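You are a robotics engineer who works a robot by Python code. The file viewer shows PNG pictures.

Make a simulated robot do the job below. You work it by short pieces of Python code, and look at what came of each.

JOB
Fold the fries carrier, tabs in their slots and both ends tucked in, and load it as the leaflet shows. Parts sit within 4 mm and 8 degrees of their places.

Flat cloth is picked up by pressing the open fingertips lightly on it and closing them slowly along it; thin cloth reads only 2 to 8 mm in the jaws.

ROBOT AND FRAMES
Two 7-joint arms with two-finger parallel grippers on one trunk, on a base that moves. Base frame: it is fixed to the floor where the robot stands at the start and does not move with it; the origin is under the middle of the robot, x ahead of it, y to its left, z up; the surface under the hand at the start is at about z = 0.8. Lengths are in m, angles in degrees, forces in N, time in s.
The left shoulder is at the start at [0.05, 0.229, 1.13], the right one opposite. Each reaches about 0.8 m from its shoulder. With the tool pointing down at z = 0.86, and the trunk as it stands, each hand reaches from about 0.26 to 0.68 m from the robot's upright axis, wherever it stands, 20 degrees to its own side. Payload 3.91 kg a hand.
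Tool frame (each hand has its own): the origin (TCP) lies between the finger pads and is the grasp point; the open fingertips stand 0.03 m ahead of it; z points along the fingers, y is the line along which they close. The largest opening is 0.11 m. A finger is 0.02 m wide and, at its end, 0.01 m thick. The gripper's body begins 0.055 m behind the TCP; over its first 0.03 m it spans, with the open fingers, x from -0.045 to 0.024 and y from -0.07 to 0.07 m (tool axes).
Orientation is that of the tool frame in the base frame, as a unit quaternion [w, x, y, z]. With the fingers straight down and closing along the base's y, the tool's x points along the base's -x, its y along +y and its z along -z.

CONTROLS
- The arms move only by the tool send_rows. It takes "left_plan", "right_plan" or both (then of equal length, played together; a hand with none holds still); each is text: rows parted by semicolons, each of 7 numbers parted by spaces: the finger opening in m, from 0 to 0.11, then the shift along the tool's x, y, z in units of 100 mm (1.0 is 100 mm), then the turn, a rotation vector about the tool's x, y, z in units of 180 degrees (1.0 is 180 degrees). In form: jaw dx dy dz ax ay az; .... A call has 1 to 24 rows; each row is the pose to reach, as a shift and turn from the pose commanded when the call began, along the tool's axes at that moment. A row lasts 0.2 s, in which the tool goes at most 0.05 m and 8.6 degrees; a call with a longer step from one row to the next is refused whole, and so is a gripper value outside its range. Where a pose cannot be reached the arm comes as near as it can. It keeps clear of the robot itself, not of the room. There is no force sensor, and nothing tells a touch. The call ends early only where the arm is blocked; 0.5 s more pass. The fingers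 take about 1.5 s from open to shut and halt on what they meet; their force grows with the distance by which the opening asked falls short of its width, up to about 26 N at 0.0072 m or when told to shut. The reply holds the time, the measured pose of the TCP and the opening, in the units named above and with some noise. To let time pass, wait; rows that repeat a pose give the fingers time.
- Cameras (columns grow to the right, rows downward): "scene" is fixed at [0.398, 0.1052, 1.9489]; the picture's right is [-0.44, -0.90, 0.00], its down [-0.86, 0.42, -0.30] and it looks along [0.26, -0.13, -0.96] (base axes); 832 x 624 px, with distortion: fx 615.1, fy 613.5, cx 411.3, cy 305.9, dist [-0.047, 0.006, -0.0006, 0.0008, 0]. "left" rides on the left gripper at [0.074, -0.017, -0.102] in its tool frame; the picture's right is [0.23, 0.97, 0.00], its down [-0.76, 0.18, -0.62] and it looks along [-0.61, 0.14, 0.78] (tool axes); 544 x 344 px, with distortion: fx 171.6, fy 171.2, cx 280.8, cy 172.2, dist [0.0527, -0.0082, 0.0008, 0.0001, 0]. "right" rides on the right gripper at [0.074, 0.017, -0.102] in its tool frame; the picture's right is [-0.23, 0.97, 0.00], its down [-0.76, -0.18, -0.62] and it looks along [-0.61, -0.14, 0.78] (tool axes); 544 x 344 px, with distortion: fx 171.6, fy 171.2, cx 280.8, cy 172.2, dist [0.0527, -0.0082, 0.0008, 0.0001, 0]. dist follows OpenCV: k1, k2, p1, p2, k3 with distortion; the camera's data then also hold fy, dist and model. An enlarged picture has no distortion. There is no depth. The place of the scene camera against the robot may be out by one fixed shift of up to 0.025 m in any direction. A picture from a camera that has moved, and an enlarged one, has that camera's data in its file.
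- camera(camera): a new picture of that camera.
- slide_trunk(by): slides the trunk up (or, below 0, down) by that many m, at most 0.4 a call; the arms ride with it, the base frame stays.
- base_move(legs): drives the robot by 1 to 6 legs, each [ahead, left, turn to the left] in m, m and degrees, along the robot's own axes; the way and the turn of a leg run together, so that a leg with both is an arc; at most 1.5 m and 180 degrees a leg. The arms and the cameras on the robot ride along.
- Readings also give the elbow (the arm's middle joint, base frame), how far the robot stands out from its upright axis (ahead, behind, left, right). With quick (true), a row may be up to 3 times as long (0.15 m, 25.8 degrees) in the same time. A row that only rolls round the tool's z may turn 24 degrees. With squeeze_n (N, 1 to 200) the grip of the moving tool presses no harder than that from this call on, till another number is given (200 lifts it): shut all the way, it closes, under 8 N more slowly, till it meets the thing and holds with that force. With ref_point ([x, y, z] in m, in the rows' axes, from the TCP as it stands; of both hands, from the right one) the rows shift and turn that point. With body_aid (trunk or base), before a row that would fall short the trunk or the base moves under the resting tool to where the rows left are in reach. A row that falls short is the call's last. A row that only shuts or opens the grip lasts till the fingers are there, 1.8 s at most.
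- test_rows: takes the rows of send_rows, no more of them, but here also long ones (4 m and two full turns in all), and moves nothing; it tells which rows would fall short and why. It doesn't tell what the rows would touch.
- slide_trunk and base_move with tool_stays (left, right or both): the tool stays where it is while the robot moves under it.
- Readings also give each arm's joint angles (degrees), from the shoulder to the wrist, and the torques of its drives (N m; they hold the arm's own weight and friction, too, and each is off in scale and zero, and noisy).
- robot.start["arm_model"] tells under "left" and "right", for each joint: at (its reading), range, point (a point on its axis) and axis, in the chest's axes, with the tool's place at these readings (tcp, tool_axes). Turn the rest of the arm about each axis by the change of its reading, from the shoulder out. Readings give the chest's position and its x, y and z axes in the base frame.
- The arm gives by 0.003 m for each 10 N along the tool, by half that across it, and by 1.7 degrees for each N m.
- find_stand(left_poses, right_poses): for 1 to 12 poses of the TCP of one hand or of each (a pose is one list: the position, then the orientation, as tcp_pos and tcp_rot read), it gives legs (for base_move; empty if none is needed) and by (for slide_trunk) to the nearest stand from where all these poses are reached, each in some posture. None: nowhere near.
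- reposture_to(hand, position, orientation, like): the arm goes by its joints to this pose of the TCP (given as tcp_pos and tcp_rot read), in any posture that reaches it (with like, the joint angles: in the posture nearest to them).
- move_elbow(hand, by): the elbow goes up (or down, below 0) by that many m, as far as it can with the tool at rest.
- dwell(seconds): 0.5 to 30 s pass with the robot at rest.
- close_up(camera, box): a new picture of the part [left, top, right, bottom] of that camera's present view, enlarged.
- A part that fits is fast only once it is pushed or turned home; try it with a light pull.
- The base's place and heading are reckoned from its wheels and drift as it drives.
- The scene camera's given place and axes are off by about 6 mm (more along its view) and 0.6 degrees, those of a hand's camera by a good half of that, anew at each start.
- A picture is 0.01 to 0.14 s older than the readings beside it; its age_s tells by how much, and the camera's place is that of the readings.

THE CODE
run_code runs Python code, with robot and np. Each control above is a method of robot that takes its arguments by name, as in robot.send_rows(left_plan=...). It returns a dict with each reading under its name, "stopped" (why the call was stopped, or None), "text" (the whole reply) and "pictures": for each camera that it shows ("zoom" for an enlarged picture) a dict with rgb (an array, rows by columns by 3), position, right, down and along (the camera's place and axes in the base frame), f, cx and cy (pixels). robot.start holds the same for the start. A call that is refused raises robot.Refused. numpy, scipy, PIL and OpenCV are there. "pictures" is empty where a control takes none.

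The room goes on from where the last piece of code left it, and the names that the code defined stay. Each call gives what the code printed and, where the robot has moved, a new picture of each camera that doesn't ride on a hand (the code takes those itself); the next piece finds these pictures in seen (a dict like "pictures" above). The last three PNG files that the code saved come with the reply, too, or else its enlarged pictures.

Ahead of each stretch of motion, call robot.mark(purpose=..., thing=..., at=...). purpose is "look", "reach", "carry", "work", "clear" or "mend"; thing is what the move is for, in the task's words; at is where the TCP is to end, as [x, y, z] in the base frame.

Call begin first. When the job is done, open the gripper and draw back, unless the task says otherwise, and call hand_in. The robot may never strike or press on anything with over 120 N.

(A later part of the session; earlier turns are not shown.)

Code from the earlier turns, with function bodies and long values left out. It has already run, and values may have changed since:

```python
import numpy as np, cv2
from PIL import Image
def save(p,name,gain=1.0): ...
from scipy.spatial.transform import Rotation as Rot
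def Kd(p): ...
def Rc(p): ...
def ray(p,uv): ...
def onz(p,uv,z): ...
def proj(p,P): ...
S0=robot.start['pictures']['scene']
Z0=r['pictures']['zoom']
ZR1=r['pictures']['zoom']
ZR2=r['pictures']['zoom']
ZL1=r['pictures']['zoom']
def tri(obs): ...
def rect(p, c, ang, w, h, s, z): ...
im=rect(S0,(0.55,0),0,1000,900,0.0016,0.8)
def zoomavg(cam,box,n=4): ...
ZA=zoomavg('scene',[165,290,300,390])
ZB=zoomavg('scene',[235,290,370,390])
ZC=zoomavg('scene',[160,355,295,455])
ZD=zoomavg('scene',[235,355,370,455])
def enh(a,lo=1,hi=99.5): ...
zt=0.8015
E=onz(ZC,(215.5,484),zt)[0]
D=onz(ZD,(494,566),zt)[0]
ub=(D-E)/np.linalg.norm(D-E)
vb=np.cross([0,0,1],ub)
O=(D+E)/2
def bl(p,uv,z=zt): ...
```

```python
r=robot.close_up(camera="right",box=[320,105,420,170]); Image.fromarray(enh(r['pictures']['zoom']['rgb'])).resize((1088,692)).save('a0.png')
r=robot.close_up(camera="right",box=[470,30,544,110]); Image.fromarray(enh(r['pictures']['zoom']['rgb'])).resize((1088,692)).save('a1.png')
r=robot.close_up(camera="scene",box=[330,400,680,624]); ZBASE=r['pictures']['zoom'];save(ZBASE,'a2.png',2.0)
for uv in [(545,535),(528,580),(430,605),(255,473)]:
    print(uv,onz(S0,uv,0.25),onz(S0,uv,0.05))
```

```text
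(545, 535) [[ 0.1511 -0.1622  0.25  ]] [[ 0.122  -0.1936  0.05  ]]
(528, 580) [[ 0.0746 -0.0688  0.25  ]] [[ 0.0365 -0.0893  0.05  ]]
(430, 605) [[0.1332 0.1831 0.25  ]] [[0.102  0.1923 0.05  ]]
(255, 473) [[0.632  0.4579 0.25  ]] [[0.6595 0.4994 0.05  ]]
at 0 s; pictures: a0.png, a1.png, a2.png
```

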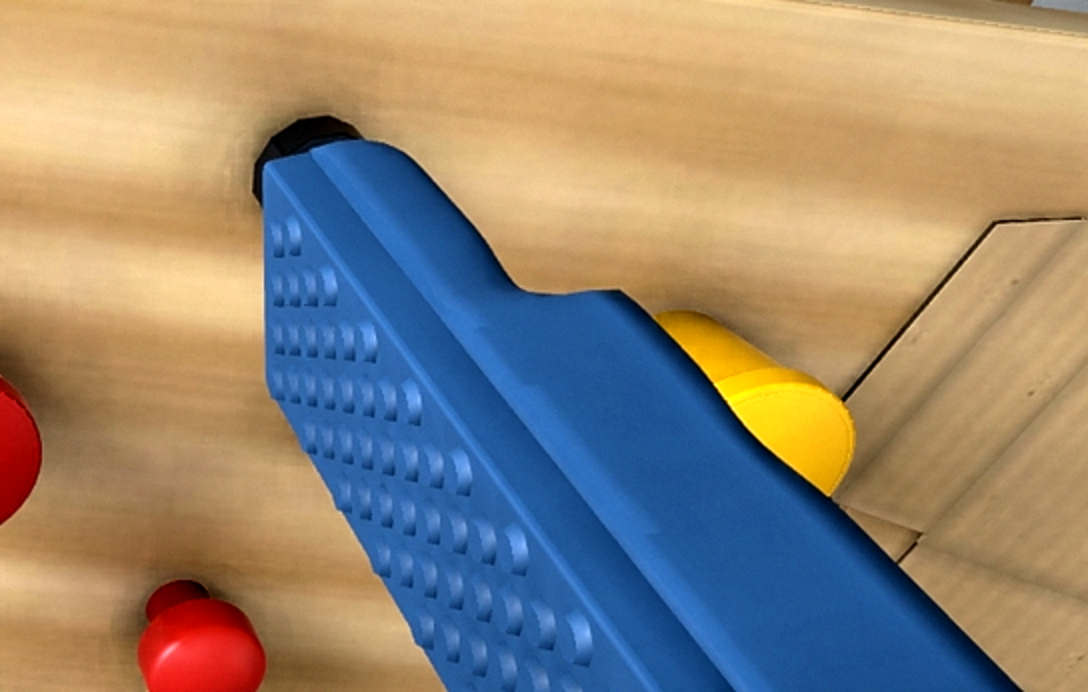

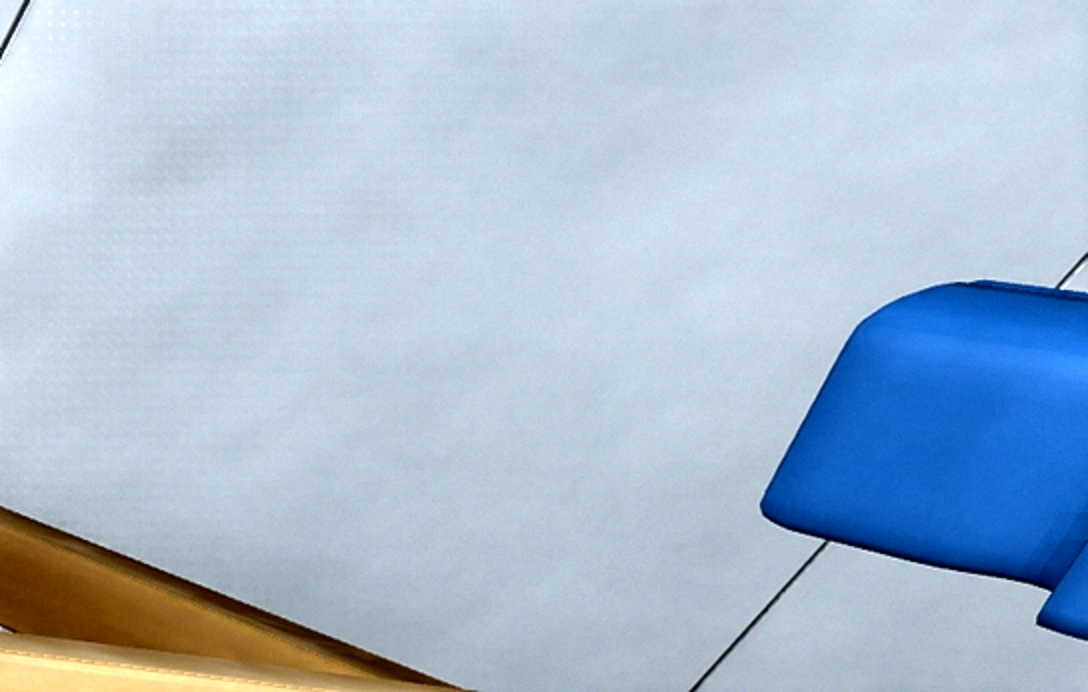

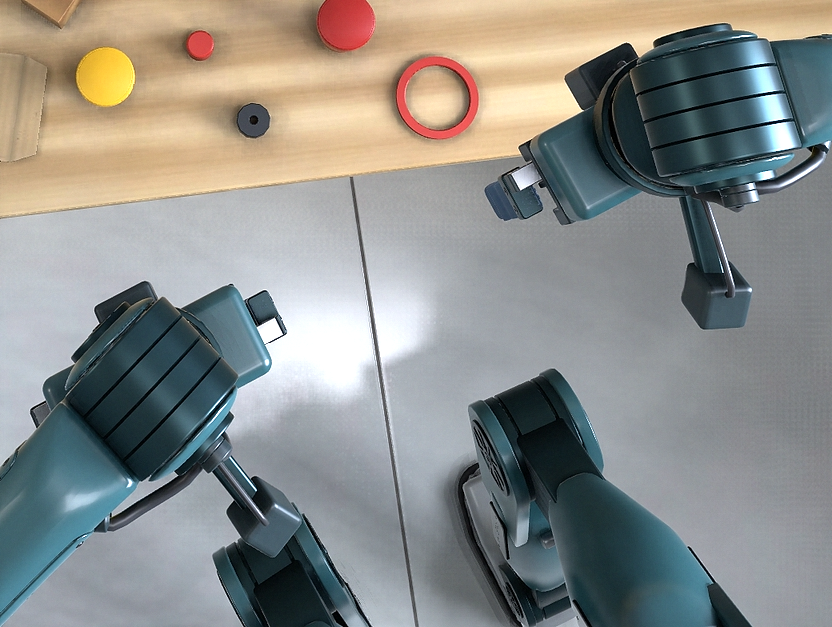

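```python
from scipy.optimize import least_squares
AM=robot.start['arm_model']
def fk(h,q,pts=False):
    m=AM[h]; R=np.eye(3); t=np.zeros(3); P=[]
    for i in range(7):
        a=np.array(m['axis'][i]); a=a/np.linalg.norm(a); p=np.array(m['point'][i])
        P.append(R@p+t)
        Ri=Rot.from_rotvec(a*np.radians(q[i]-m['at'][i])).as_matrix()
        t=t+R@(p-Ri@p); R=R@Ri
    out=(R@np.array(m['tcp'])+t, R@np.array(m['tool_axes']).T)
    return out+(np.array(P),) if pts else out
def ik(h,p,R,stand,q0=None):
    x,y,hd,zc=stand; Rz=Rot.from_euler('z',hd,degrees=True).as_matrix()
    pc=Rz.T@(p-np.array([x,y,zc])); Rc_=Rz.T@R
    m=AM[h]; rg=np.array(m['range']); q0=np.array(m['at'] if q0 is None else q0,float)
    q0=np.clip(q0,rg[:,0]+3.1,rg[:,1]-3.1)
    mid=rg.mean(1); half=(rg[:,1]-rg[:,0])/2
    def f(q):
        pp,RR=fk(h,q)
        return np.r_[(pp-pc)*1000,Rot.from_matrix(RR@Rc_.T).as_rotvec()*300,0.003*(q-q0),0.5*((q-mid)/half)**4]
    s=least_squares(f,q0,bounds=(rg[:,0]+3,rg[:,1]-3))
    return s.x,np.linalg.norm(s.fun[:6])
class Fr:
    def __init__(s,o,ang):
        s.o=np.array(o,float); s.ang=ang; a=np.radians(ang)
        s.v=np.array([np.cos(a),np.sin(a),0]); s.u=np.array([np.sin(a),-np.cos(a),0]); s.M=np.c_[s.u,s.v,[0,0,1]]
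    def P(s,u,v,z): return s.o+s.M@np.array([u,v,z])/1000
    def inv(s,X): return (np.array(X)-s.o)@s.M*1000
def rx(a): return Rot.from_euler('x',a,degrees=True).as_matrix()
def ry(a): return Rot.from_euler('y',a,degrees=True).as_matrix()
def rz(a): return Rot.from_euler('z',a,degrees=True).as_matrix()
B=Fr([0.636,0.310,0.8],-32.0)
# tool orientations in blank axes (u,v,z)
CAMR=np.array([[1,0,0],[0,-1,0],[0,0,-1.]])   # tool x=+u
CAML=np.array([[-1,0,0],[0,1,0],[0,0,-1.]])   # tool x=-u
CAMN=np.array([[0,-1,0],[-1,0,0],[0,0,-1.]]).T # tool x=-v
def pose(F,Rb,uvz,tp=(0,0,0)):
    R=F.M@Rb; return F.P(*uvz)-R@np.array(tp)/1000,R
Lo=ry(-32)@CAML
print(Lo)
poses={'L1':('left',pose(B,Lo,(-103,182,2),(10,0,30))),'L2':('left',pose(B,Lo,(-105,58,2),(10,0,30))),
 'R1':('right',pose(B,CAMR,(0,229,0),(0,0,30))),'R2':('right',pose(B,rx(45)@CAMR,(0,200,66),(0,0,30))),'R3':('right',pose(B,rx(90)@CAMR,(0,120,88),(0,0,30))),
 'R4':('right',pose(B,CAMR,(39,110,25),(0,0,30))),'R5':('right',pose(B,CAMR,(39,40,35),(0,0,30)))}
for stand in [(0.28,0.42,-20,1.13),(0.28,0.42,-10,1.13),(0.25,0.36,0,1.13),(0.32,0.48,-32,1.13),(0.28,0.42,-20,1.05),(0.30,0.40,-15,1.13)]:
    print(stand); last={}
    for n,(h,(p,R)) in poses.items():
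        q,e=ik(h,p,R,stand,last.get(h)); last[h]=q; print('  ',n,np.round(q),round(e,2))
```

```text
[[-0.848   0.      0.5299]
 [ 0.      1.      0.    ]
 [-0.5299  0.     -0.848 ]]
(0.28, 0.42, -20, 1.13)
   L1 [ 103.   22. -144.   95. -122.    1. -169.] 150.77
   L2 [ 106.   30. -144.  114. -124.   10. -169.] 108.49
   R1 [ 101.    5. -132.   82.  -90.   48. -169.] 122.5
   R2 [ 103.    4. -126.   93. -126.   68. -153.] 0.0
   R3 [  94.  -19. -144.   99. -150.  112. -117.] 0.52
   R4 [ 102.   14. -121.   99.  -90.   61. -169.] 56.66
   R5 [  98.   17. -113.  105.  -90.   69. -169.] 16.97
(0.28, 0.42, -10, 1.13)
   L1 [  94.    5. -144.   58. -161.  -43. -123.] 113.49
   L2 [ 103.   16. -144.   93. -161.  -21. -130.] 103.05
   R1 [ 103.   17. -133.   88.  -90.   49. -169.] 101.27
   R2 [ 103.   17. -127.  103. -129.   74. -148.] 0.0
   R3 [  98.  -11. -144.  106. -144.  112. -113.] 26.99
   R4 [ 103.   27. -123.  105.  -90.   62. -169.] 36.6
   R5 [  94.   32. -109.  112.  -93.   73. -168.] 0.0
(0.25, 0.36, 0, 1.13)
   L1 [  92.   -1. -144.   48. -161.  -52. -125.] 133.39
   L2 [ 101.   10. -144.   81. -161.  -32. -133.] 121.08
   R1 [  99.   24. -126.   85.  -90.   57. -169.] 83.72
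   R2 [ 102.   19. -125.  101. -127.   79. -145.] 0.0
   R3 [  98.  -12. -144.  101. -134.  112. -112.] 26.68
   R4 [  97.   33. -115.  102.  -90.   68. -169.] 14.35
   R5 [  92.   33. -107.  111.  -94.   75. -160.] 0.0
(0.32, 0.48, -32, 1.13)
   L1 [ 105.   30. -144.  102. -116.    6. -169.] 116.52
   L2 [ 107.   38. -144.  119. -119.   14. -169.] 69.14
   R1 [ 106.   -5. -141.   84.  -90.   36. -169.] 141.68
   R2 [ 105.    0. -128.   94. -128.   60. -156.] 0.0
   R3 [  95.  -18. -144.  104. -161.  110. -120.] 3.92
   R4 [ 110.    5. -132.  103.  -90.   47. -169.] 81.75
   R5 [ 106.   10. -122.  110.  -90.   58. -169.] 45.32
(0.28, 0.42, -20, 1.05)
   L1 [ 113.   23. -144.  103. -115.    4. -169.] 166.0
   L2 [ 119.   30. -144.  122. -115.   12. -169.] 125.67
   R1 [ 104.   10. -119.   86.  -90.   61. -169.] 131.19
   R2 [ 113.    6. -122.   96. -116.   69. -159.] 0.0
   R3 [ 109.  -16. -137.  109. -144.  111. -120.] 0.0
   R4 [  99.   20. -102.  102.  -90.   80. -169.] 64.08
   R5 [  92.   21.  -91.  107.  -90.   89. -169.] 20.66
(0.3, 0.4, -15, 1.13)
   L1 [  96.   15. -144.   69. -161.  -37. -127.] 111.74
   L2 [ 101.   27. -144.  103. -161.  -11. -136.] 109.39
   R1 [ 101.   11. -129.   86.  -90.   52. -169.] 96.99
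   R2 [ 103.    9. -125.  101. -127.   74. -146.] 0.0
   R3 [  99.  -20. -144.  105. -140.  112. -112.] 20.81
   R4 [ 100.   21. -118.  103.  -90.   64. -169.] 30.44
   R5 [  94.   23. -108.  111.  -93.   73. -166.] 0.0
at 0 s; pictures: none, as the robot has not moved
```

```python
Lo=ry(-45)@CAMR
print(Lo)
poses={'L1':('left',pose(B,Lo,(-103,185,2),(-10,0,30))),'L2':('left',pose(B,Lo,(-105,80,2),(-10,0,30))),'L3':('left',pose(B,Lo,(-135,58,2),(-10,0,30))),
 'R1':('right',pose(B,CAML,(39,229,0),(0,0,30))),'R2':('right',pose(B,CAML,(39,120,66),(0,0,30))),'R3':('right',pose(B,CAML,(39,60,70),(0,0,30))),
 'R4':('right',pose(B,CAML,(39,90,25),(0,0,30))),'R5':('right',pose(B,CAML,(39,25,35),(0,0,30))),
 'Rend':('right',pose(B,CAMN,(150,59,0),(0,0,30))),'Lend':('left',pose(B,CAMN,(-150,59,0),(0,0,30)))}
for stand in [(0.30,0.45,-20,1.13),(0.30,0.45,-32,1.13),(0.33,0.50,-32,1.13),(0.33,0.45,-25,1.13),(0.33,0.45,-25,1.2)]:
    print(stand,B.inv([stand[0],stand[1],0.8])); last={}
    for n,(h,(p,R)) in poses.items():
        q,e=ik(h,p,R,stand,last.get(h)); last[h]=q; print('  ',n,np.round(q),round(e,2))
```

```text
[[ 0.7071  0.      0.7071]
 [ 0.     -1.      0.    ]
 [ 0.7071  0.     -0.7071]]
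(0.3, 0.45, -20, 1.13) [  59.3261 -359.1329    0.    ]
   L1 [ 71.  20. -85.  48. -56.  69. -87.] 0.0
   L2 [ 65.  40. -83.  86. -65.  59. -72.] 0.0
   L3 [ 62.  46. -80.  90. -66.  60. -74.] 0.0
   R1 [ 80.  15. -94.  57. -94.  79. -35.] 0.0
   R2 [  91.   25. -100.   93.  -89.   81.  -11.] 0.0
   R3 [  94.   27. -102.  106.  -89.   79.    0.] 0.0
   R4 [  87.   26. -102.   98.  -94.   77.   -5.] 0.0
   R5 [  89.   27. -103.  111.  -96.   78.    7.] 0.0
   Rend [  83.   47. -103.  115. -102.   76.  -98.] 0.0
   Lend [  83.   32. -100.   98.  -98.   77. -125.] 0.0
(0.3, 0.45, -32, 1.13) [  59.3261 -359.1329    0.    ]
   L1 [ 69.  42. -86.  68. -55.  61. -82.] 0.0
   L2 [ 61.  59. -82.  98. -64.  52. -71.] 0.0
   L3 [ 56.  65. -78. 101. -63.  53. -74.] 0.0
   R1 [ 79. -12. -92.  26. -95.  80. -52.] 0.0
   R2 [ 91.   8. -99.  78. -88.  81. -20.] 0.0
   R3 [  94.   11. -101.   93.  -87.   79.   -8.] 0.0
   R4 [  87.    9. -102.   85.  -92.   77.  -14.] 0.0
   R5 [  89.   12. -103.  100.  -93.   78.   -1.] 0.0
   Rend [  85.   30. -104.  104.  -99.   75. -104.] 0.0
   Lend [  79.   50.  -97.  110. -102.   78. -119.] 0.0
(0.33, 0.5, -32, 1.13) [   1.0262 -360.1874    0.    ]
   L1 [ 69.  37. -86.  70. -58.  57. -75.] 0.0
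   L2 [ 62.  52. -83. 100. -71.  48. -60.] 0.0
   L3 [ 57.  58. -79. 104. -71.  49. -63.] 0.0
   R1 [ 80.   2. -94.  43. -94.  80. -48.] 0.0
   R2 [  91.   18. -100.   86.  -88.   81.  -22.] 0.0
   R3 [  94.   21. -102.  101.  -88.   79.  -11.] 0.0
   R4 [  87.   19. -102.   92.  -93.   77.  -16.] 0.0
   R5 [  89.   22. -103.  108.  -95.   78.   -4.] 0.0
   Rend [  84.   40. -103.  107. -100.   75. -111.] 0.0
   Lend [  81.   41.  -99.  108. -101.   78. -111.] 0.0
(0.33, 0.45, -25, 1.13) [  43.4286 -333.6914    0.    ]
   L1 [ 70.  34. -86.  68. -58.  61. -79.] 0.0
   L2 [ 62.  50. -83.  98. -68.  52. -66.] 0.0
   L3 [ 58.  56. -79. 102. -68.  54. -69.] 0.0
   R1 [ 80.  12. -95.  61. -95.  79. -34.] 0.0
   R2 [  92.   22. -100.   95.  -89.   81.  -10.] 0.0
   R3 [  94.   23. -102.  108.  -89.   79.    1.] 0.0
   R4 [  88.   22. -103.  100.  -95.   77.   -4.] 0.0
   R5 [  89.   23. -103.  113.  -96.   78.    8.] 0.0
   Rend [  84.   44. -104.  117. -103.   76.  -97.] 0.0
   Lend [  81.   40. -100.  108. -102.   78. -117.] 0.0
(0.33, 0.45, -25, 1.2) [  43.4286 -333.6914    0.    ]
   L1 [ 62.  28. -84.  58. -58.  59. -87.] 0.0
   L2 [ 54.  46. -83.  89. -69.  50. -74.] 0.0
   L3 [ 50.  51. -78.  93. -70.  51. -77.] 0.0
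   R1 [  72.    9.  -94.   53. -101.   74.  -37.] 0.0
   R2 [ 81.  21. -99.  92. -99.  78. -11.] 0.0
   R3 [  83.   23. -102.  105. -101.   78.    1.] 0.0
   R4 [  77.   21. -102.   95. -104.   75.   -6.] 0.0
   R5 [  77.   23. -104.  109. -108.   77.    7.] 0.0
   Rend [  73.   41. -105.  110. -112.   71.  -99.] 0.0
   Lend [  72.   38. -100.  102. -110.   73. -118.] 0.0
at 0 s; pictures: none, as the robot has not moved
```

```python
r=robot.close_up(camera="scene",box=[0,400,320,624]); ZS=r['pictures']['zoom'];save(ZS,'a0.png',1.8)
r=robot.close_up(camera="right",box=[370,50,544,170]); ZR4=r['pictures']['zoom'];save(ZR4,'a1.png',1.3)
r=robot.close_up(camera="left",box=[270,80,420,190]); ZL4=r['pictures']['zoom'];save(ZL4,'a2.png',1.6)
```

```text
at 0 s; pictures: a0.png, a1.png, a2.png
```

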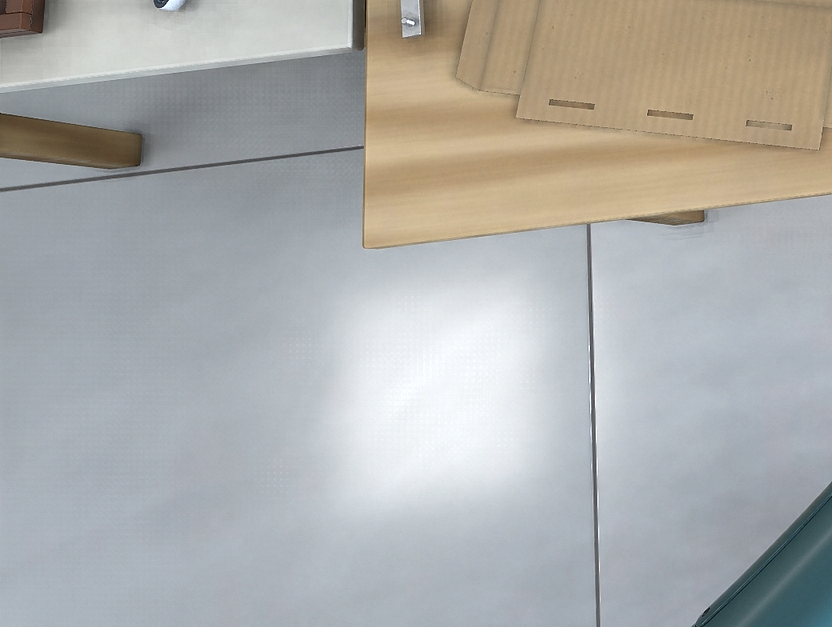

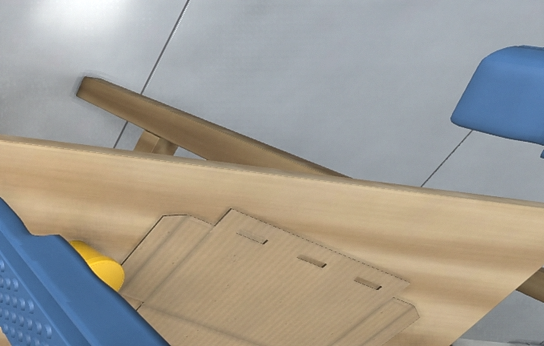

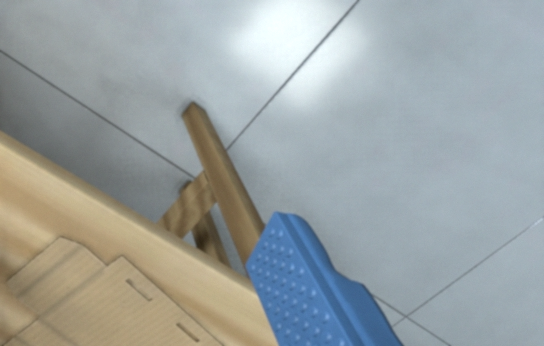

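```python
robot.mark(purpose="reach",thing="fries carrier",at=[0.745,0.404,1.09])
r=robot.base_move(legs=[[0.227,0.517,-24.7]])
print(r['text'])
ST=r
L1=robot.camera(camera='left')['pictures']['left']; R1=robot.camera(camera='right')['pictures']['right']
save(L1,'l.png',1.3); save(R1,'r.png',1.3)
```

```text
t: 5.2
left_tcp_pos: [0.7512, 0.4196, 1.0913]
left_tcp_rot: [0.001, 0.207, 0.978, 0.0]
left_opening: 0.1098
left_joint angles: [113.5, 38.8, -89.9, 108.6, -67.8, 97.9, -108.5]
left_joint torques: [10.8, -1.35, 6.33, -2.69, 0.0, 0.05, -0.04]
left_elbow: [0.7594, 0.7167, 1.2271]
right_tcp_pos: [0.6319, 0.1672, 1.1231]
right_tcp_rot: [-0.001, 0.207, 0.978, 0.001]
right_opening: 0.11
right_joint angles: [102.5, 38.3, -70.2, 107.1, -71.2, 112.7, -105.6]
right_joint torques: [13.72, -0.88, 7.65, -2.07, 0.12, -0.03, -0.08]
right_elbow: [0.4439, -0.0325, 1.1911]
trunk travel left (down, up): [-0.35, 0.153]
robot x, y, heading: [0.3345, 0.4578, -23.9]
stands out: [0.44, 0.295, 0.465, 0.473]
chest position: [0.3362, 0.4581, 1.1297]
chest axes: [[0.9145, -0.4045, 0.0001], [0.4045, 0.9145, 0.0003], [-0.0002, -0.0002, 1.0]]
at 5 s; pictures: scene, l.png, r.png
```

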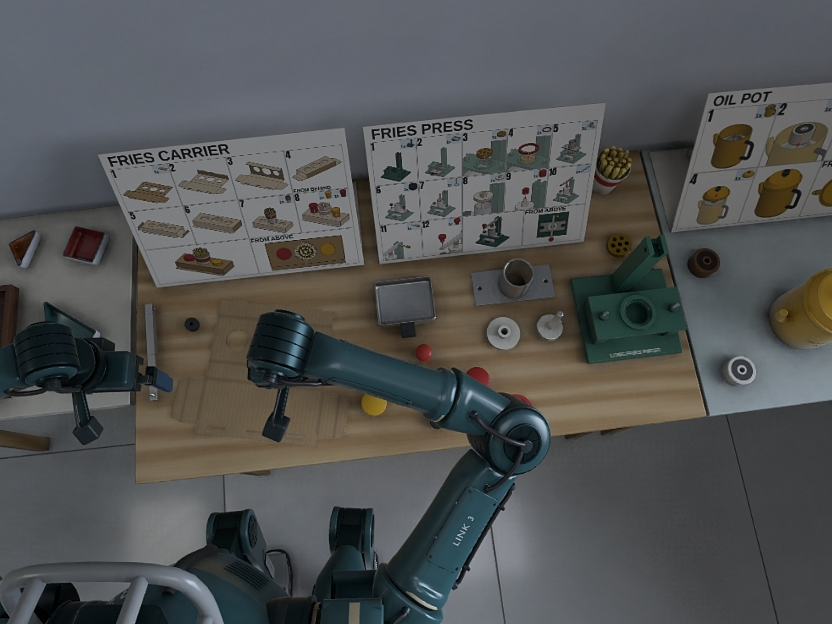

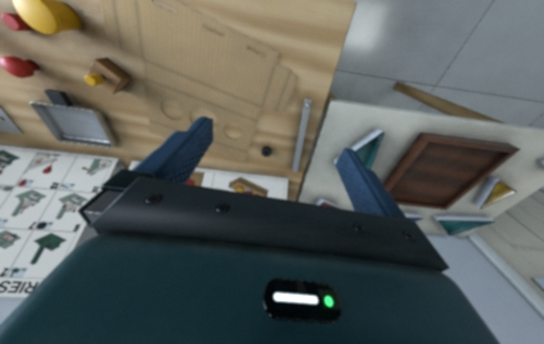

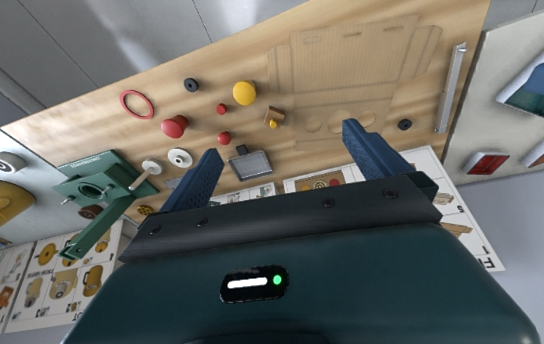

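```python
TH=1.5
def circ(cu,cv,r,n=24): return [(cu+r*np.cos(a),cv+r*np.sin(a)) for a in np.linspace(0,2*np.pi,n+1)]
def model(t1=0,t2=0,t3=0,el=(0,0),er=(0,0),zh=TH):
    # polylines in blank coordinates (mm); hinges on the upper face
    out=[]
    def flat(pl): return np.array([(u,v,zh) for u,v in pl],float)
    out.append(flat([(-113,0),(113,0),(113,104.5),(-113,104.5),(-113,0)]))
    for c in (-74,0,74): out.append(flat([(c-17,11.6),(c+17,11.6),(c+17,16),(c-17,16),(c-17,11.6)]))
    a1,a2,a3=np.radians([t1,t1+t2,t1+t2+t3])
    d=lambda a:np.array([0,np.cos(a),np.sin(a)])
    c1=np.array([0,104.5,zh]); c2=c1+33.8*d(a1); c3=c2+90.4*d(a2)
    def pan(c,a,pl): return np.array([c+np.array([u,0,0])+w*d(a) for u,w in pl])
    out.append(pan(c1,a1,[(-113,0),(-113,33.8),(113,33.8),(113,0)]))
    out.append(pan(c2,a2,[(-113,0),(-113,90.4),(113,90.4),(113,0)]))
    for cu,r in ((-66,22),(0,31),(66,22)): out.append(pan(c2,a2,circ(cu,45.1,r)))
    pl=[(-113,0),(-113,30.6)]
    for c in (-74,0,74): pl+=[(c-16,30.6),(c-14,33.8),(c+14,33.8),(c+16,30.6)]
    out.append(pan(c3,a3,pl+[(113,30.6),(113,0)]))
    for s,(e1,e2) in ((-1,el),(1,er)):
        b1,b2=np.radians([e1,e1+e2]); dd=lambda a:np.array([s*np.cos(a),0,np.sin(a)])
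        k0=np.array([s*113.2,0,zh]); k1=k0+30.8*dd(b1); k2=k1+20*dd(b2); V=lambda v:np.array([0,v,0])
        out.append(np.array([k0+V(16.6),k1+V(16.6),k1+V(101.3),k0+V(101.3)]))
        out.append(np.array([k1+V(16.6),k2+V(24.6),k2+V(93.6),k1+V(101.3)]))
    return out
def overlay(p,F,lines,name,scale=2,gain=None,col=(0,255,255)):
    a=enh(p['rgb']) if gain is None else np.clip(p['rgb']*gain,0,255).astype(np.uint8)
    a=cv2.resize(a,None,fx=scale,fy=scale,interpolation=cv2.INTER_CUBIC)
    for pl in lines:
        pl=np.array(pl,float)
        pp=np.concatenate([np.linspace(pl[i],pl[i+1],6) for i in range(len(pl)-1)])
        W=F.o+pp@F.M.T/1000
        if (((W-p['position'])@p['along'])<0.005).any(): continue
        uv=(proj(p,W)+0.5)*scale-0.5
        if np.abs(uv).max()>2e4: continue
        cv2.polylines(a,[np.round(uv*16).astype(np.int32)],False,col,1,cv2.LINE_AA,4)
    Image.fromarray(a).save(name)
ZR5=zoomavg('right',[260,5,450,160]); overlay(ZR5,B,model(),'a0.png')
ZL5=zoomavg('left',[125,0,310,175]); overlay(ZL5,B,model(),'a1.png')
```

```text
at 5 s; pictures: a0.png, a1.png
```

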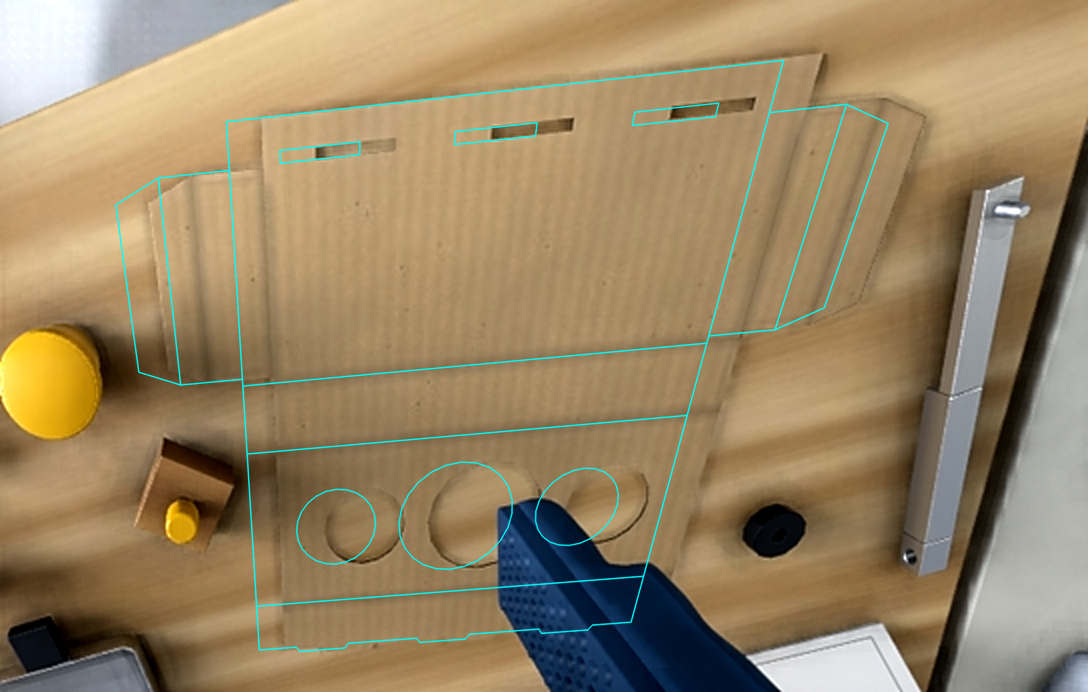

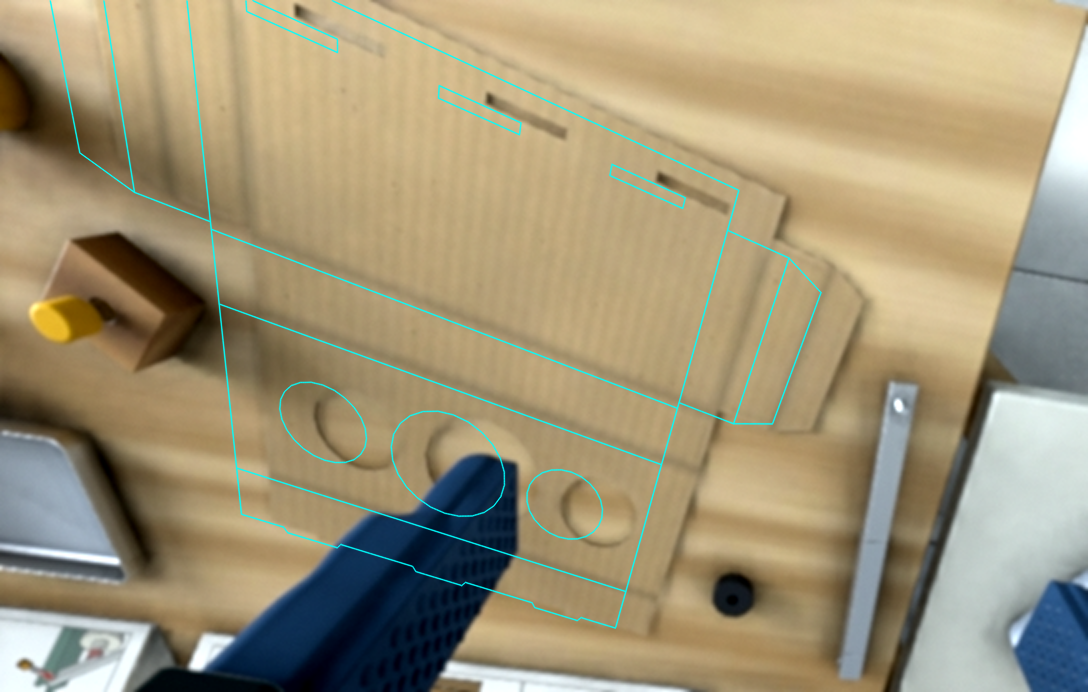

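```python
def Rq(q): return Rot.from_quat([q[1],q[2],q[3],q[0]]).as_matrix()
def toolpose(r,h): return np.array(r[h+'_tcp_pos']),Rq(r[h+'_tcp_rot'])
def mount(h):
    r=robot.camera(camera=h); p=r['pictures'][h]
    return r,p
r,p=mount('right'); print(r.keys()); print(r['text'])
for h,pp in (('right',R1),('left',L1)):
    t,R=toolpose(ST,h); print(h,R.T@(pp['position']-t),Rc(pp)@R)
FZ={}
for h,boxes in (('right',([180,135,250,195],[325,105,395,165])),('left',([165,105,235,165],[320,135,390,195]))):
    ims=[]
    for i,b in enumerate(boxes):
        z=zoomavg(h,b,3); FZ[h,i]=z
        a=enh(z['rgb']**0.6).copy()
        t,R=toolpose(ST,h)
        for sx in(-1,1):
            for sy in (-1,1):
                uv=proj(z,t+R@np.array([sx*0.01,sy*0.055,0.03]))[0]
                if 0<uv[0]<544 and 0<uv[1]<346: cv2.circle(a,tuple(np.round(uv).astype(int)),2,(255,0,0),-1); print(h,i,sx,sy,uv)
        ims.append(a)
    Image.fromarray(cv2.resize(np.hstack(ims),None,fx=1.5,fy=1.5,interpolation=cv2.INTER_CUBIC)).save(h+'f.png')
```

```text
dict_keys(['stopped', 'text', 'taken', 'pictures'])
taken
right [ 0.0737  0.0169 -0.1019] [[-0.2259  0.9742 -0.    ]
 [-0.7599 -0.1762 -0.6257]
 [-0.6095 -0.1413  0.78  ]]
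left [ 0.0756 -0.017  -0.1012] [[ 0.2292  0.9734 -0.0008]
 [-0.7615  0.1788 -0.623 ]
 [-0.6063  0.1436  0.7821]]
right 0 -1 -1 [337.8079 176.6509]
right 0 1 -1 [283.6524  74.6879]
right 1 -1 1 [195.8975 215.2835]
right 1 1 1 [196.4736  88.8346]
left 0 -1 -1 [353.7115 231.0444]
left 0 1 -1 [353.5048 106.3377]
left 1 -1 1 [153.0104 191.9804]
left 1 1 1 [206.7861  91.4561]
at 5 s; pictures: rightf.png, leftf.png
```

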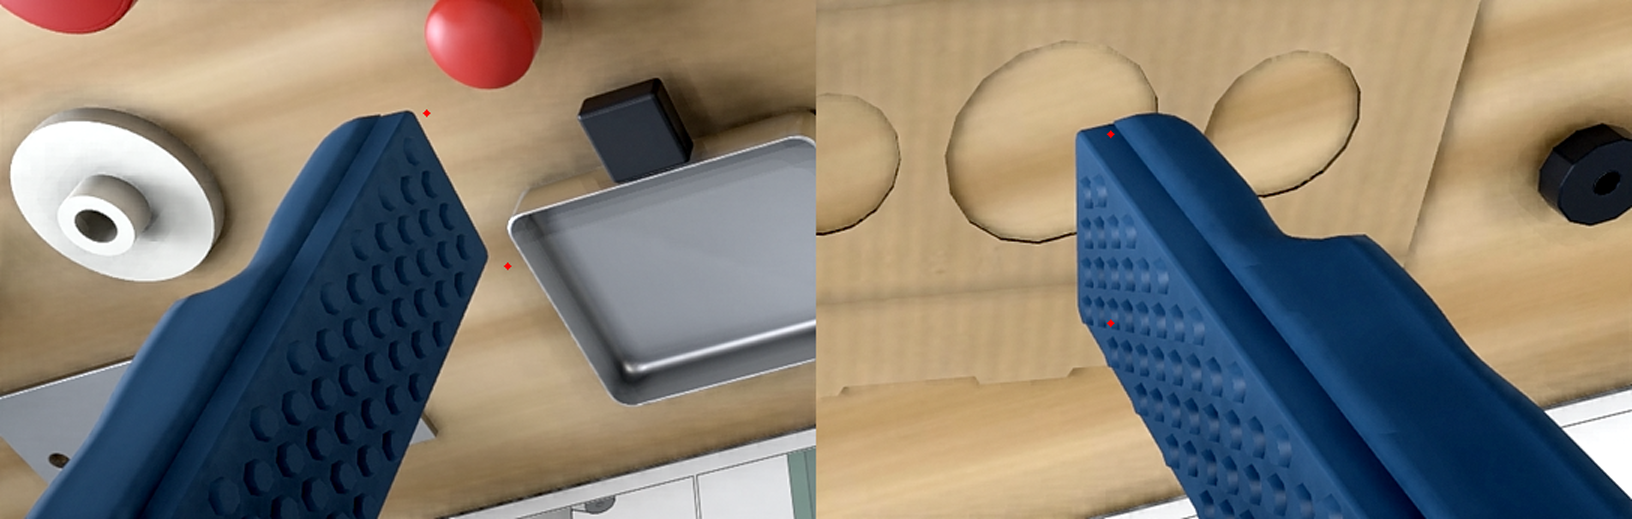

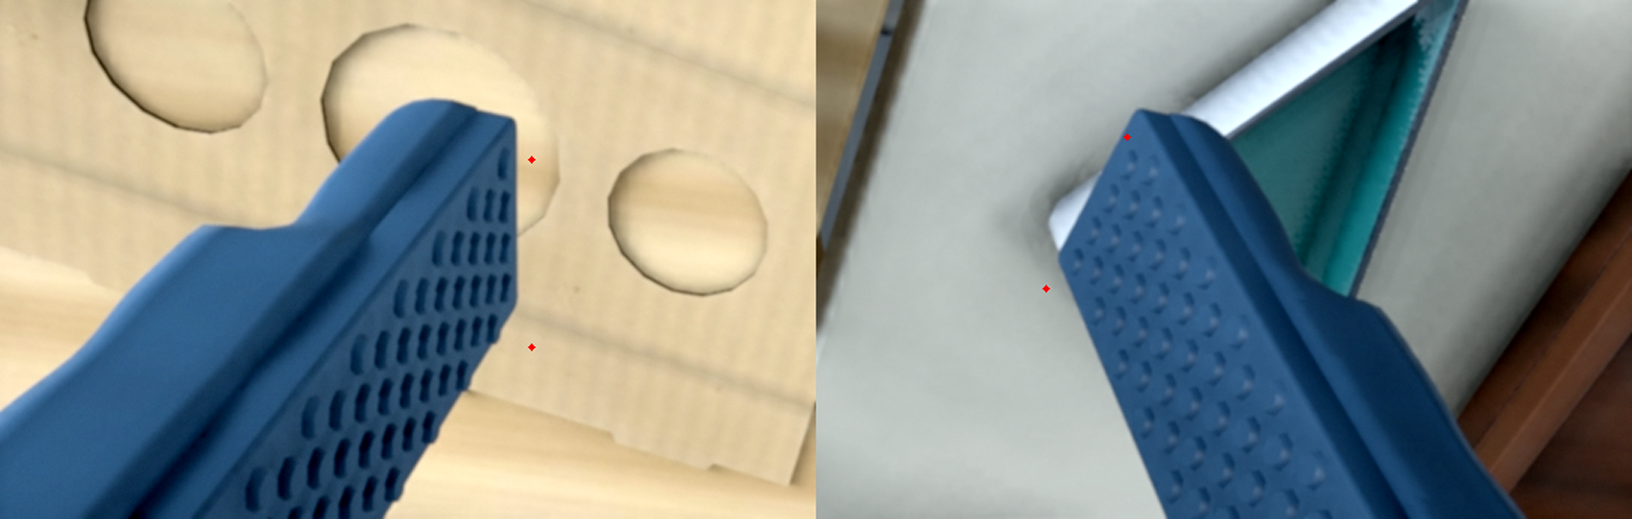

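```python
def zoomavg(cam,box,n=6):
    ps=[robot.close_up(camera=cam,box=box)['pictures']['zoom'] for _ in range(n)]
    p=dict(ps[0]); p['rgb']=np.mean([q['rgb'].astype(np.float32) for q in ps[:3]],0)
    for k in ('position','right','down','along'): p[k]=np.mean([q[k] for q in ps],0)
    p['sd']=np.std([q['position'] for q in ps],0); p['cam']=cam
    return p
zz=zoomavg('right',[260,5,450,160],12); zl=zoomavg('left',[125,0,310,175],12)
print(zz['sd'],zl['sd'],zz['position'],ZR5['position'],zl['position'],ZL5['position'])
for h,pp in (('right',zz),('left',zl)):
    t,R=toolpose(ST,h); print(h,R.T@(pp['position']-t))
print([m for m in dir(robot) if not m.startswith('_')])
```

```text
[0. 0. 0.] [0. 0. 0.] [0.5715 0.2123 1.2252] [0.5715 0.2123 1.2252] [0.675  0.4347 1.1923] [0.675  0.4347 1.1923]
right [ 0.0737  0.0169 -0.1019]
left [ 0.0756 -0.017  -0.1012]
['Refused', 'start']
at 5 s; pictures: 086_zoom.png, 087_zoom.png, 088_zoom.png
```

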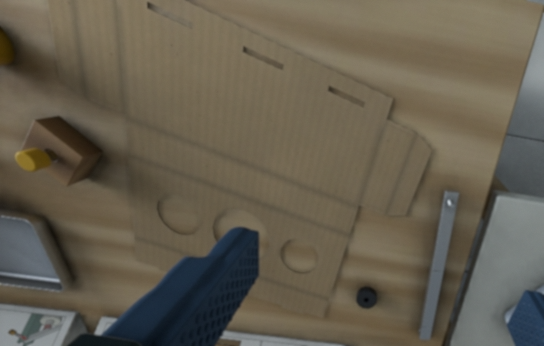

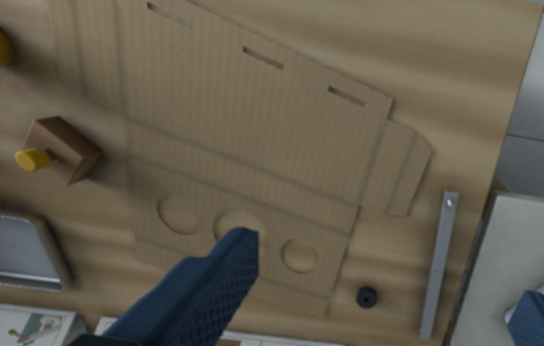

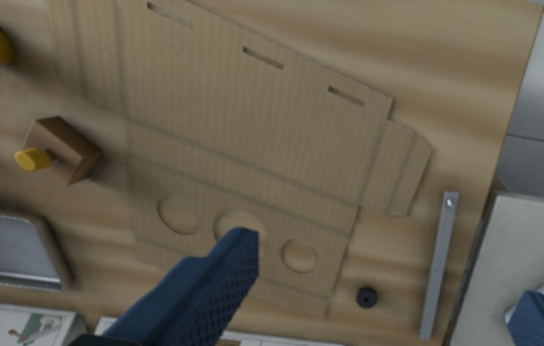

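```python
def ortho(M):
    U,_,Vt=np.linalg.svd(M); return U@Vt
MR={'right':ortho(np.array([[-0.2275,0.9738,0],[-0.7608,-0.1777,-0.6241],[-0.6078,-0.1420,0.7813]])),
    'left':ortho(np.array([[0.2275,0.9738,0],[-0.7608,0.1777,-0.6241],[-0.6078,0.1420,0.7813]]))}
MP={'right':np.array([0.074,0.017,-0.1015]),'left':np.array([0.0745,-0.017,-0.1015])}
CAL={'right':np.zeros(6),'left':np.zeros(6)}
def toolfromcam(p,h):
    R=ortho(Rc(p)).T@MR[h]; return np.array(p['position'])-R@MP[h],R
def cor(p,h,c=None):
    c=CAL[h] if c is None else c
    t,R=toolfromcam(p,h); q=dict(p)
    q['position']=np.array(p['position'])+R@c[:3]/1000
    C=ortho(Rc(p))@(R@Rot.from_rotvec(np.radians(c[3:])).as_matrix()@R.T).T
    q['right'],q['down'],q['along']=C
    return q
def px(uv,s): return (np.array(uv,float)+0.5)/s-0.5
FOBS=[('right',FZ['right',0],px((413,110),1.5),(1,-1)),('right',FZ['right',0],px((488,258),1.5),(-1,-1)),
('right',FZ['right',1],px((260,130),1.5),(1,1)),('right',FZ['right',1],px((263,314),1.5),(-1,1)),
('left',FZ['left',0],px((516,118),1.5),(1,-1)),('left',FZ['left',0],px((518,303),1.5),(-1,-1)),
('left',FZ['left',1],px((325,108),1.5),(1,1)),('left',FZ['left',1],px((242,258),1.5),(-1,1))]
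BOBS=[('right',ZR5,px(a,2),b) for a,b in [((262,118),(113,0)),((823,53),(-113,0)),((315,146),(91,11.6)),((316,159),(91,16)),((396,138),(57,11.6)),((491,127),(17,11.6)),((491,139),(17,16)),((574,118),(-17,11.6)),((572,130),(-17,16)),((672,107),(-57,11.6)),((670,119),(-57,16)),((756,97),(-91,11.6)),((754,109),(-91,16)),((925,115),(-164,24.6)),((860,302),(-164,93.6)),((149,204),(164,24.6)),((285,647),(113,259.3))]]
BOBS+=[('left',ZL5,px(a,2),b) for a,b in [((785,195),(-113,0)),((487,92),(17,11.6)),((566,139),(-17,16)),((658,173),(-57,11.6)),((728,212),(-91,16)),((295,4),(91,11.6)),((384,57),(57,16)),((864,302),(-164,24.6)),((814,431),(-164,93.6)),((648,634),(-113,259.3))]]
BOBS+=[('left',FZ['left',0],px((790,485),1.5),(-113,259.3)),('left',FZ['left',0],px((688,221),1.5),(-66,183.3)),('right',FZ['right',1],px((236,141),1.5),(0,183.3)),('right',FZ['right',1],px((468,123),1.5),(-66,183.3))]
def bundle(show=True):
    def f(x):
        c={'right':x[0:6],'left':x[6:12]}; F=Fr(x[12:15]/1000,x[15]); sc=x[16]; fg=x[17:20]
        res=[]
        for h,p,uv,(sx,sy) in FOBS:
            t,R=toolfromcam(p,h); X=t+R@np.array([sx*fg[0],sy*fg[1],fg[2]])/1000
            res+=list((proj(cor(p,h,c[h]),X)[0]-uv)/p['f']/0.002)
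        for h,p,uv,b in BOBS:
            res+=list((proj(cor(p,h,c[h]),F.P(b[0]*sc,b[1]*sc,TH))[0]-uv)/p['f']/0.002)
        for h in c: res+=list(c[h][:3]/2.5)+list(c[h][3:]/0.3)
        res+=[(sc-1)/0.006,(fg[0]-10)/0.7,(fg[1]-55)/0.7,(fg[2]-30)/0.5]
        return np.array(res)
    x0=np.r_[CAL['right'],CAL['left'],B.o*1000,B.ang,1,10,55,30]
    s=least_squares(f,x0); sd=np.sqrt(np.diag(np.linalg.inv(s.jac.T@s.jac)))
    if show: print(np.round(s.x,3)); print(np.round(sd,3)); print(np.round(s.fun,1))
    return s.x
x=bundle()
```

```text
[ -0.318   1.601  -3.497  -0.355   0.059  -0.03   -2.534   1.303   1.331   0.233  -0.23   -0.22  645.889 327.838 801.62  -31.676   1.007   9.693
  55.249  30.087]
[0.764 0.481 1.203 0.127 0.157 0.116 0.752 0.591 1.18  0.178 0.167 0.121 0.942 0.655 2.35  0.122 0.004 0.14  0.475 0.489]
[-0.5  0.4  0.7 -0.2 -0.   0.5 -0.3 -0.6  0.2 -0.7 -0.   0.4 -0.1  0.1  0.4  0.4  0.2  0.  -0.3 -0.3  0.3  0.4 -0.2  0.3  0.  -0.4  0.6 -0.4 -0.2
  0.4  0.2 -0.6  0.2  0.2  0.2 -0.8 -0.3  0.1  0.4 -0.6 -0.5  0.4  0.7  0.3 -0.9 -0.5  0.5 -0.9  0.4  1.3  0.2  0.8 -0.4 -0.3 -0.1  1.2  0.1 -2.
 -0.   1.7 -0.4 -0.4  0.9  1.1  0.5 -2.4 -1.8 -0.5 -0.7 -0.  -0.  -0.7  0.8  0.7 -0.2  1.3 -1.   0.4 -0.1  0.6 -1.4 -1.2  0.2 -0.1 -1.   0.5  0.5
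  0.8 -0.8 -0.7  1.2 -0.4  0.4  0.2]
at 5 s; pictures: none, as the robot has not moved
```

```python
from scipy.spatial.transform import Slerp
from scipy.spatial import cKDTree
CAL['right']=x[0:6].copy(); CAL['left']=x[6:12].copy()
B=Fr([x[12]/1000,x[13]/1000,0.8005],x[15]); SC=1.008
CMD={}; JAW={'left':0.11,'right':0.11}
for h,pp in (('right',R1),('left',L1)): CMD[h]=toolfromcam(pp,h)
def seg(a,b,n=None,vmax=0.04,amax=7.5,ease=True):
    (p0,R0,j0),(p1,R1_,j1)=a,b
    d=np.linalg.norm(p1-p0); ang=np.degrees(Rot.from_matrix(R0.T@R1_).magnitude())
    if n is None: n=int(max(1,np.ceil(d/vmax),np.ceil(ang/amax)))+(2 if ease and (d>vmax or ang>amax) else 0)
    w=np.ones(n)
    if ease and n>=4: w[0]=w[-1]=0.45
    if ease and n>=8: w[1]=w[-2]=0.85
    s=np.cumsum(w)/w.sum(); rv=Rot.from_matrix(R0.T@R1_).as_rotvec()
    return [(p0+(p1-p0)*k,R0@Rot.from_rotvec(rv*k).as_matrix(),j0+(j1-j0)*k) for k in s]
def cur(h): return (CMD[h][0],CMD[h][1],JAW[h])
def path(h,*wps,**kw):
    out=[]; a=cur(h)
    for w in wps:
        b=w[:3]; out+=seg(a,b,n=(w[3] if len(w)>3 else None),**kw); a=b
    return out
def rows(h,pl):
    p0,R0=CMD[h]; o=[]
    for p,R,j in pl:
        d=R0.T@(p-p0)*10; rv=Rot.from_matrix(R0.T@R).as_rotvec()/np.pi
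        o.append(' '.join(f'{v:.5f}' for v in [min(max(j,0),0.11),*d,*rv]))
    return '; '.join(o)
def cloud(h,p,R,j):
    P=[]
    def box(x0,x1,y0,y1,z0,z1,st=8):
        g=np.stack(np.meshgrid(*[np.linspace(a,b,max(2,int(abs(b-a)/st)+1)) for a,b in((x0,x1),(y0,y1),(z0,z1))]),-1).reshape(-1,3); P.append(g)
    hj=j*500
    for s in(-1,1): box(-10,10,s*hj,s*(hj+10),0,30,5); box(-10,10,s*hj,s*(hj+16),-55,0)
    box(-45,24,-70,70,-85,-55); box(-58,35,-62,62,-125,-85,12); box(-52,52,-52,52,-245,-125,14)
    cy=17 if h=='right' else -17
    box(62,105,cy-16,cy+16,-138,-92); box(35,75,cy-10,cy+10,-145,-120)
    return p+np.concatenate(P)@R.T/1000
def gap(l,r): return cKDTree(cloud('left',*l)).query(cloud('right',*r))[0].min()
LAST=ST
def meas(h,r=None):
    return toolpose(r or LAST,h)
def report(F=None):
    F=F or B
    for h in('left','right'):
        p,R=meas(h); e=(p-CMD[h][0])@F.M*1000; er=np.degrees(Rot.from_matrix(R@CMD[h][1].T).as_rotvec())@F.M
        print(h,'tcp',np.round(F.inv(p),1),'err',np.round(e,1),'rot',np.round(er,2),'open',LAST[h+'_opening'],'q',LAST[h+'_joint angles'])
def go(left=None,right=None,test=False,quiet=False,**kw):
    global LAST
    pl={'left':left,'right':right}; pl={h:list(v) for h,v in pl.items() if v}
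    n=max(len(v) for v in pl.values())
    for h in pl: pl[h]+= [pl[h][-1]]*(n-len(pl[h]))
    if test:
        g=[gap(pl['left'][i] if 'left' in pl else cur('left'),pl['right'][i] if 'right' in pl else cur('right')) for i in range(n)]
        print('rows',n,'hand gap',round(min(g),3),int(np.argmin(g)))
        idx=np.unique(np.round(np.linspace(0,n-1,min(n,24))).astype(int))
        print(robot.test_rows(**{h+'_plan':rows(h,[v[i] for i in idx]) for h,v in pl.items()})['text']); return
    for i in range(0,n,24):
        r=robot.send_rows(**{h+'_plan':rows(h,v[i:i+24]) for h,v in pl.items()},**kw); LAST=r
        for h,v in pl.items():
            e=v[i:i+24][-1]; CMD[h]=(e[0],e[1]); JAW[h]=e[2]
        if r['stopped']: print('STOPPED',r['stopped']); print(r['text']); break
    if not quiet: print('t',LAST['t']); report()
    return LAST
Lo=ry(-45)@CAMR
Lh=pose(B,Lo,(-104,146,22),(-10,0,30))+(0.100,)
Rh=pose(B,CAML,(0,230.5,22),(0,0,30))+(0.080,)
pl=path('left',Lh+(16,)); pr=path('right',Rh+(16,))
go(pl,pr,test=True)
```

```text
rows 16 hand gap 0.033 11
every row is in reach
at 5 s; pictures: scene
```

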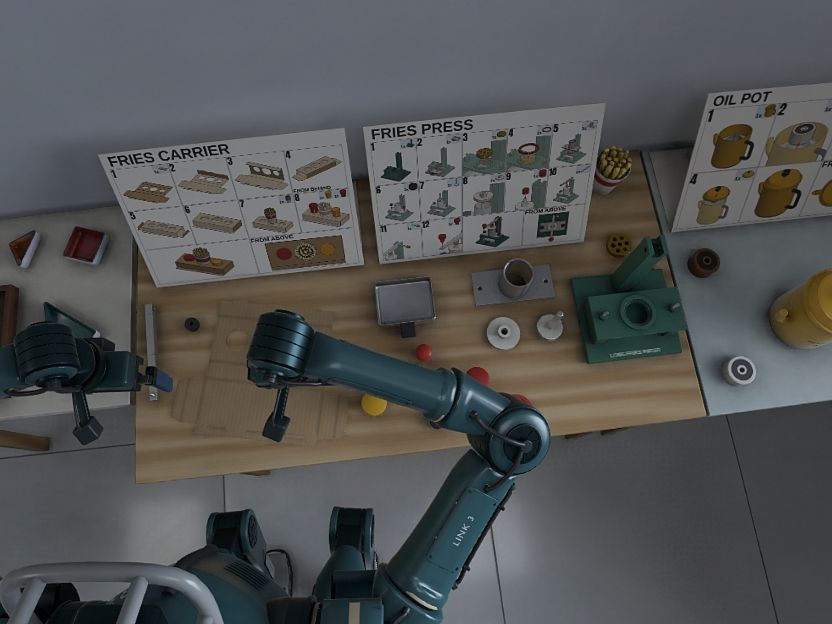

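```python
robot.mark(purpose="reach",thing="fries carrier",at=list(map(float,Rh[0])))
go(pl,pr)
def snap(h,box=None,n=3):
    if box is None:
        p=robot.camera(camera=h)['pictures'][h]
    else: p=zoomavg(h,box,n)
    return p
def fingers(h,p,F,op=None):
    t,R=toolfromcam(p,h); op=(LAST[h+'_opening'] if op is None else op)*500; out=[]
    for s in(-1,1):
        pts=np.array([(10,s*op,0),(10,s*op,30),(-10,s*op,30),(-10,s*op,0)])/1000
        out.append(F.inv(t+pts@R.T))
    return out
def SCm(ls): return [np.array(l)*[SC,SC,1] for l in ls]
L2=snap('left'); R2=snap('right')
for h,pp in (('left',L2),('right',R2)):
    t,R=toolfromcam(pp,h); print(h,B.inv(t),np.degrees(Rot.from_matrix(R@CMD[h][1].T).as_rotvec())@B.M)
overlay(cor(L2,'left'),B,SCm(model()),'l.png',gain=1.4); overlay(cor(R2,'right'),B,SCm(model()),'r.png',gain=1.4)
```

```text
t 9.1
left tcp [-118.5  147.1   51.2] err [-0.3  1.1  0.9] rot [ 0.1   0.27 -0.05] open 0.1006 q [77.4, 40.9, -96.0, 82.0, -52.7, 54.8, -75.6]
right tcp [ -0.7 230.6  51.6] err [-0.7  0.1 -0.4] rot [-0.06 -0.1  -0.17] open 0.0798 q [86.7, 5.0, -101.7, 54.9, -85.8, 78.6, -32.3]
left [-119.7336  144.7652   50.6854] [ 0.0518  0.1468 -0.0602]
right [  0.4539 228.331   51.3669] [-0.1138 -0.1799 -0.0714]
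at 9 s; pictures: scene, l.png, r.png
```

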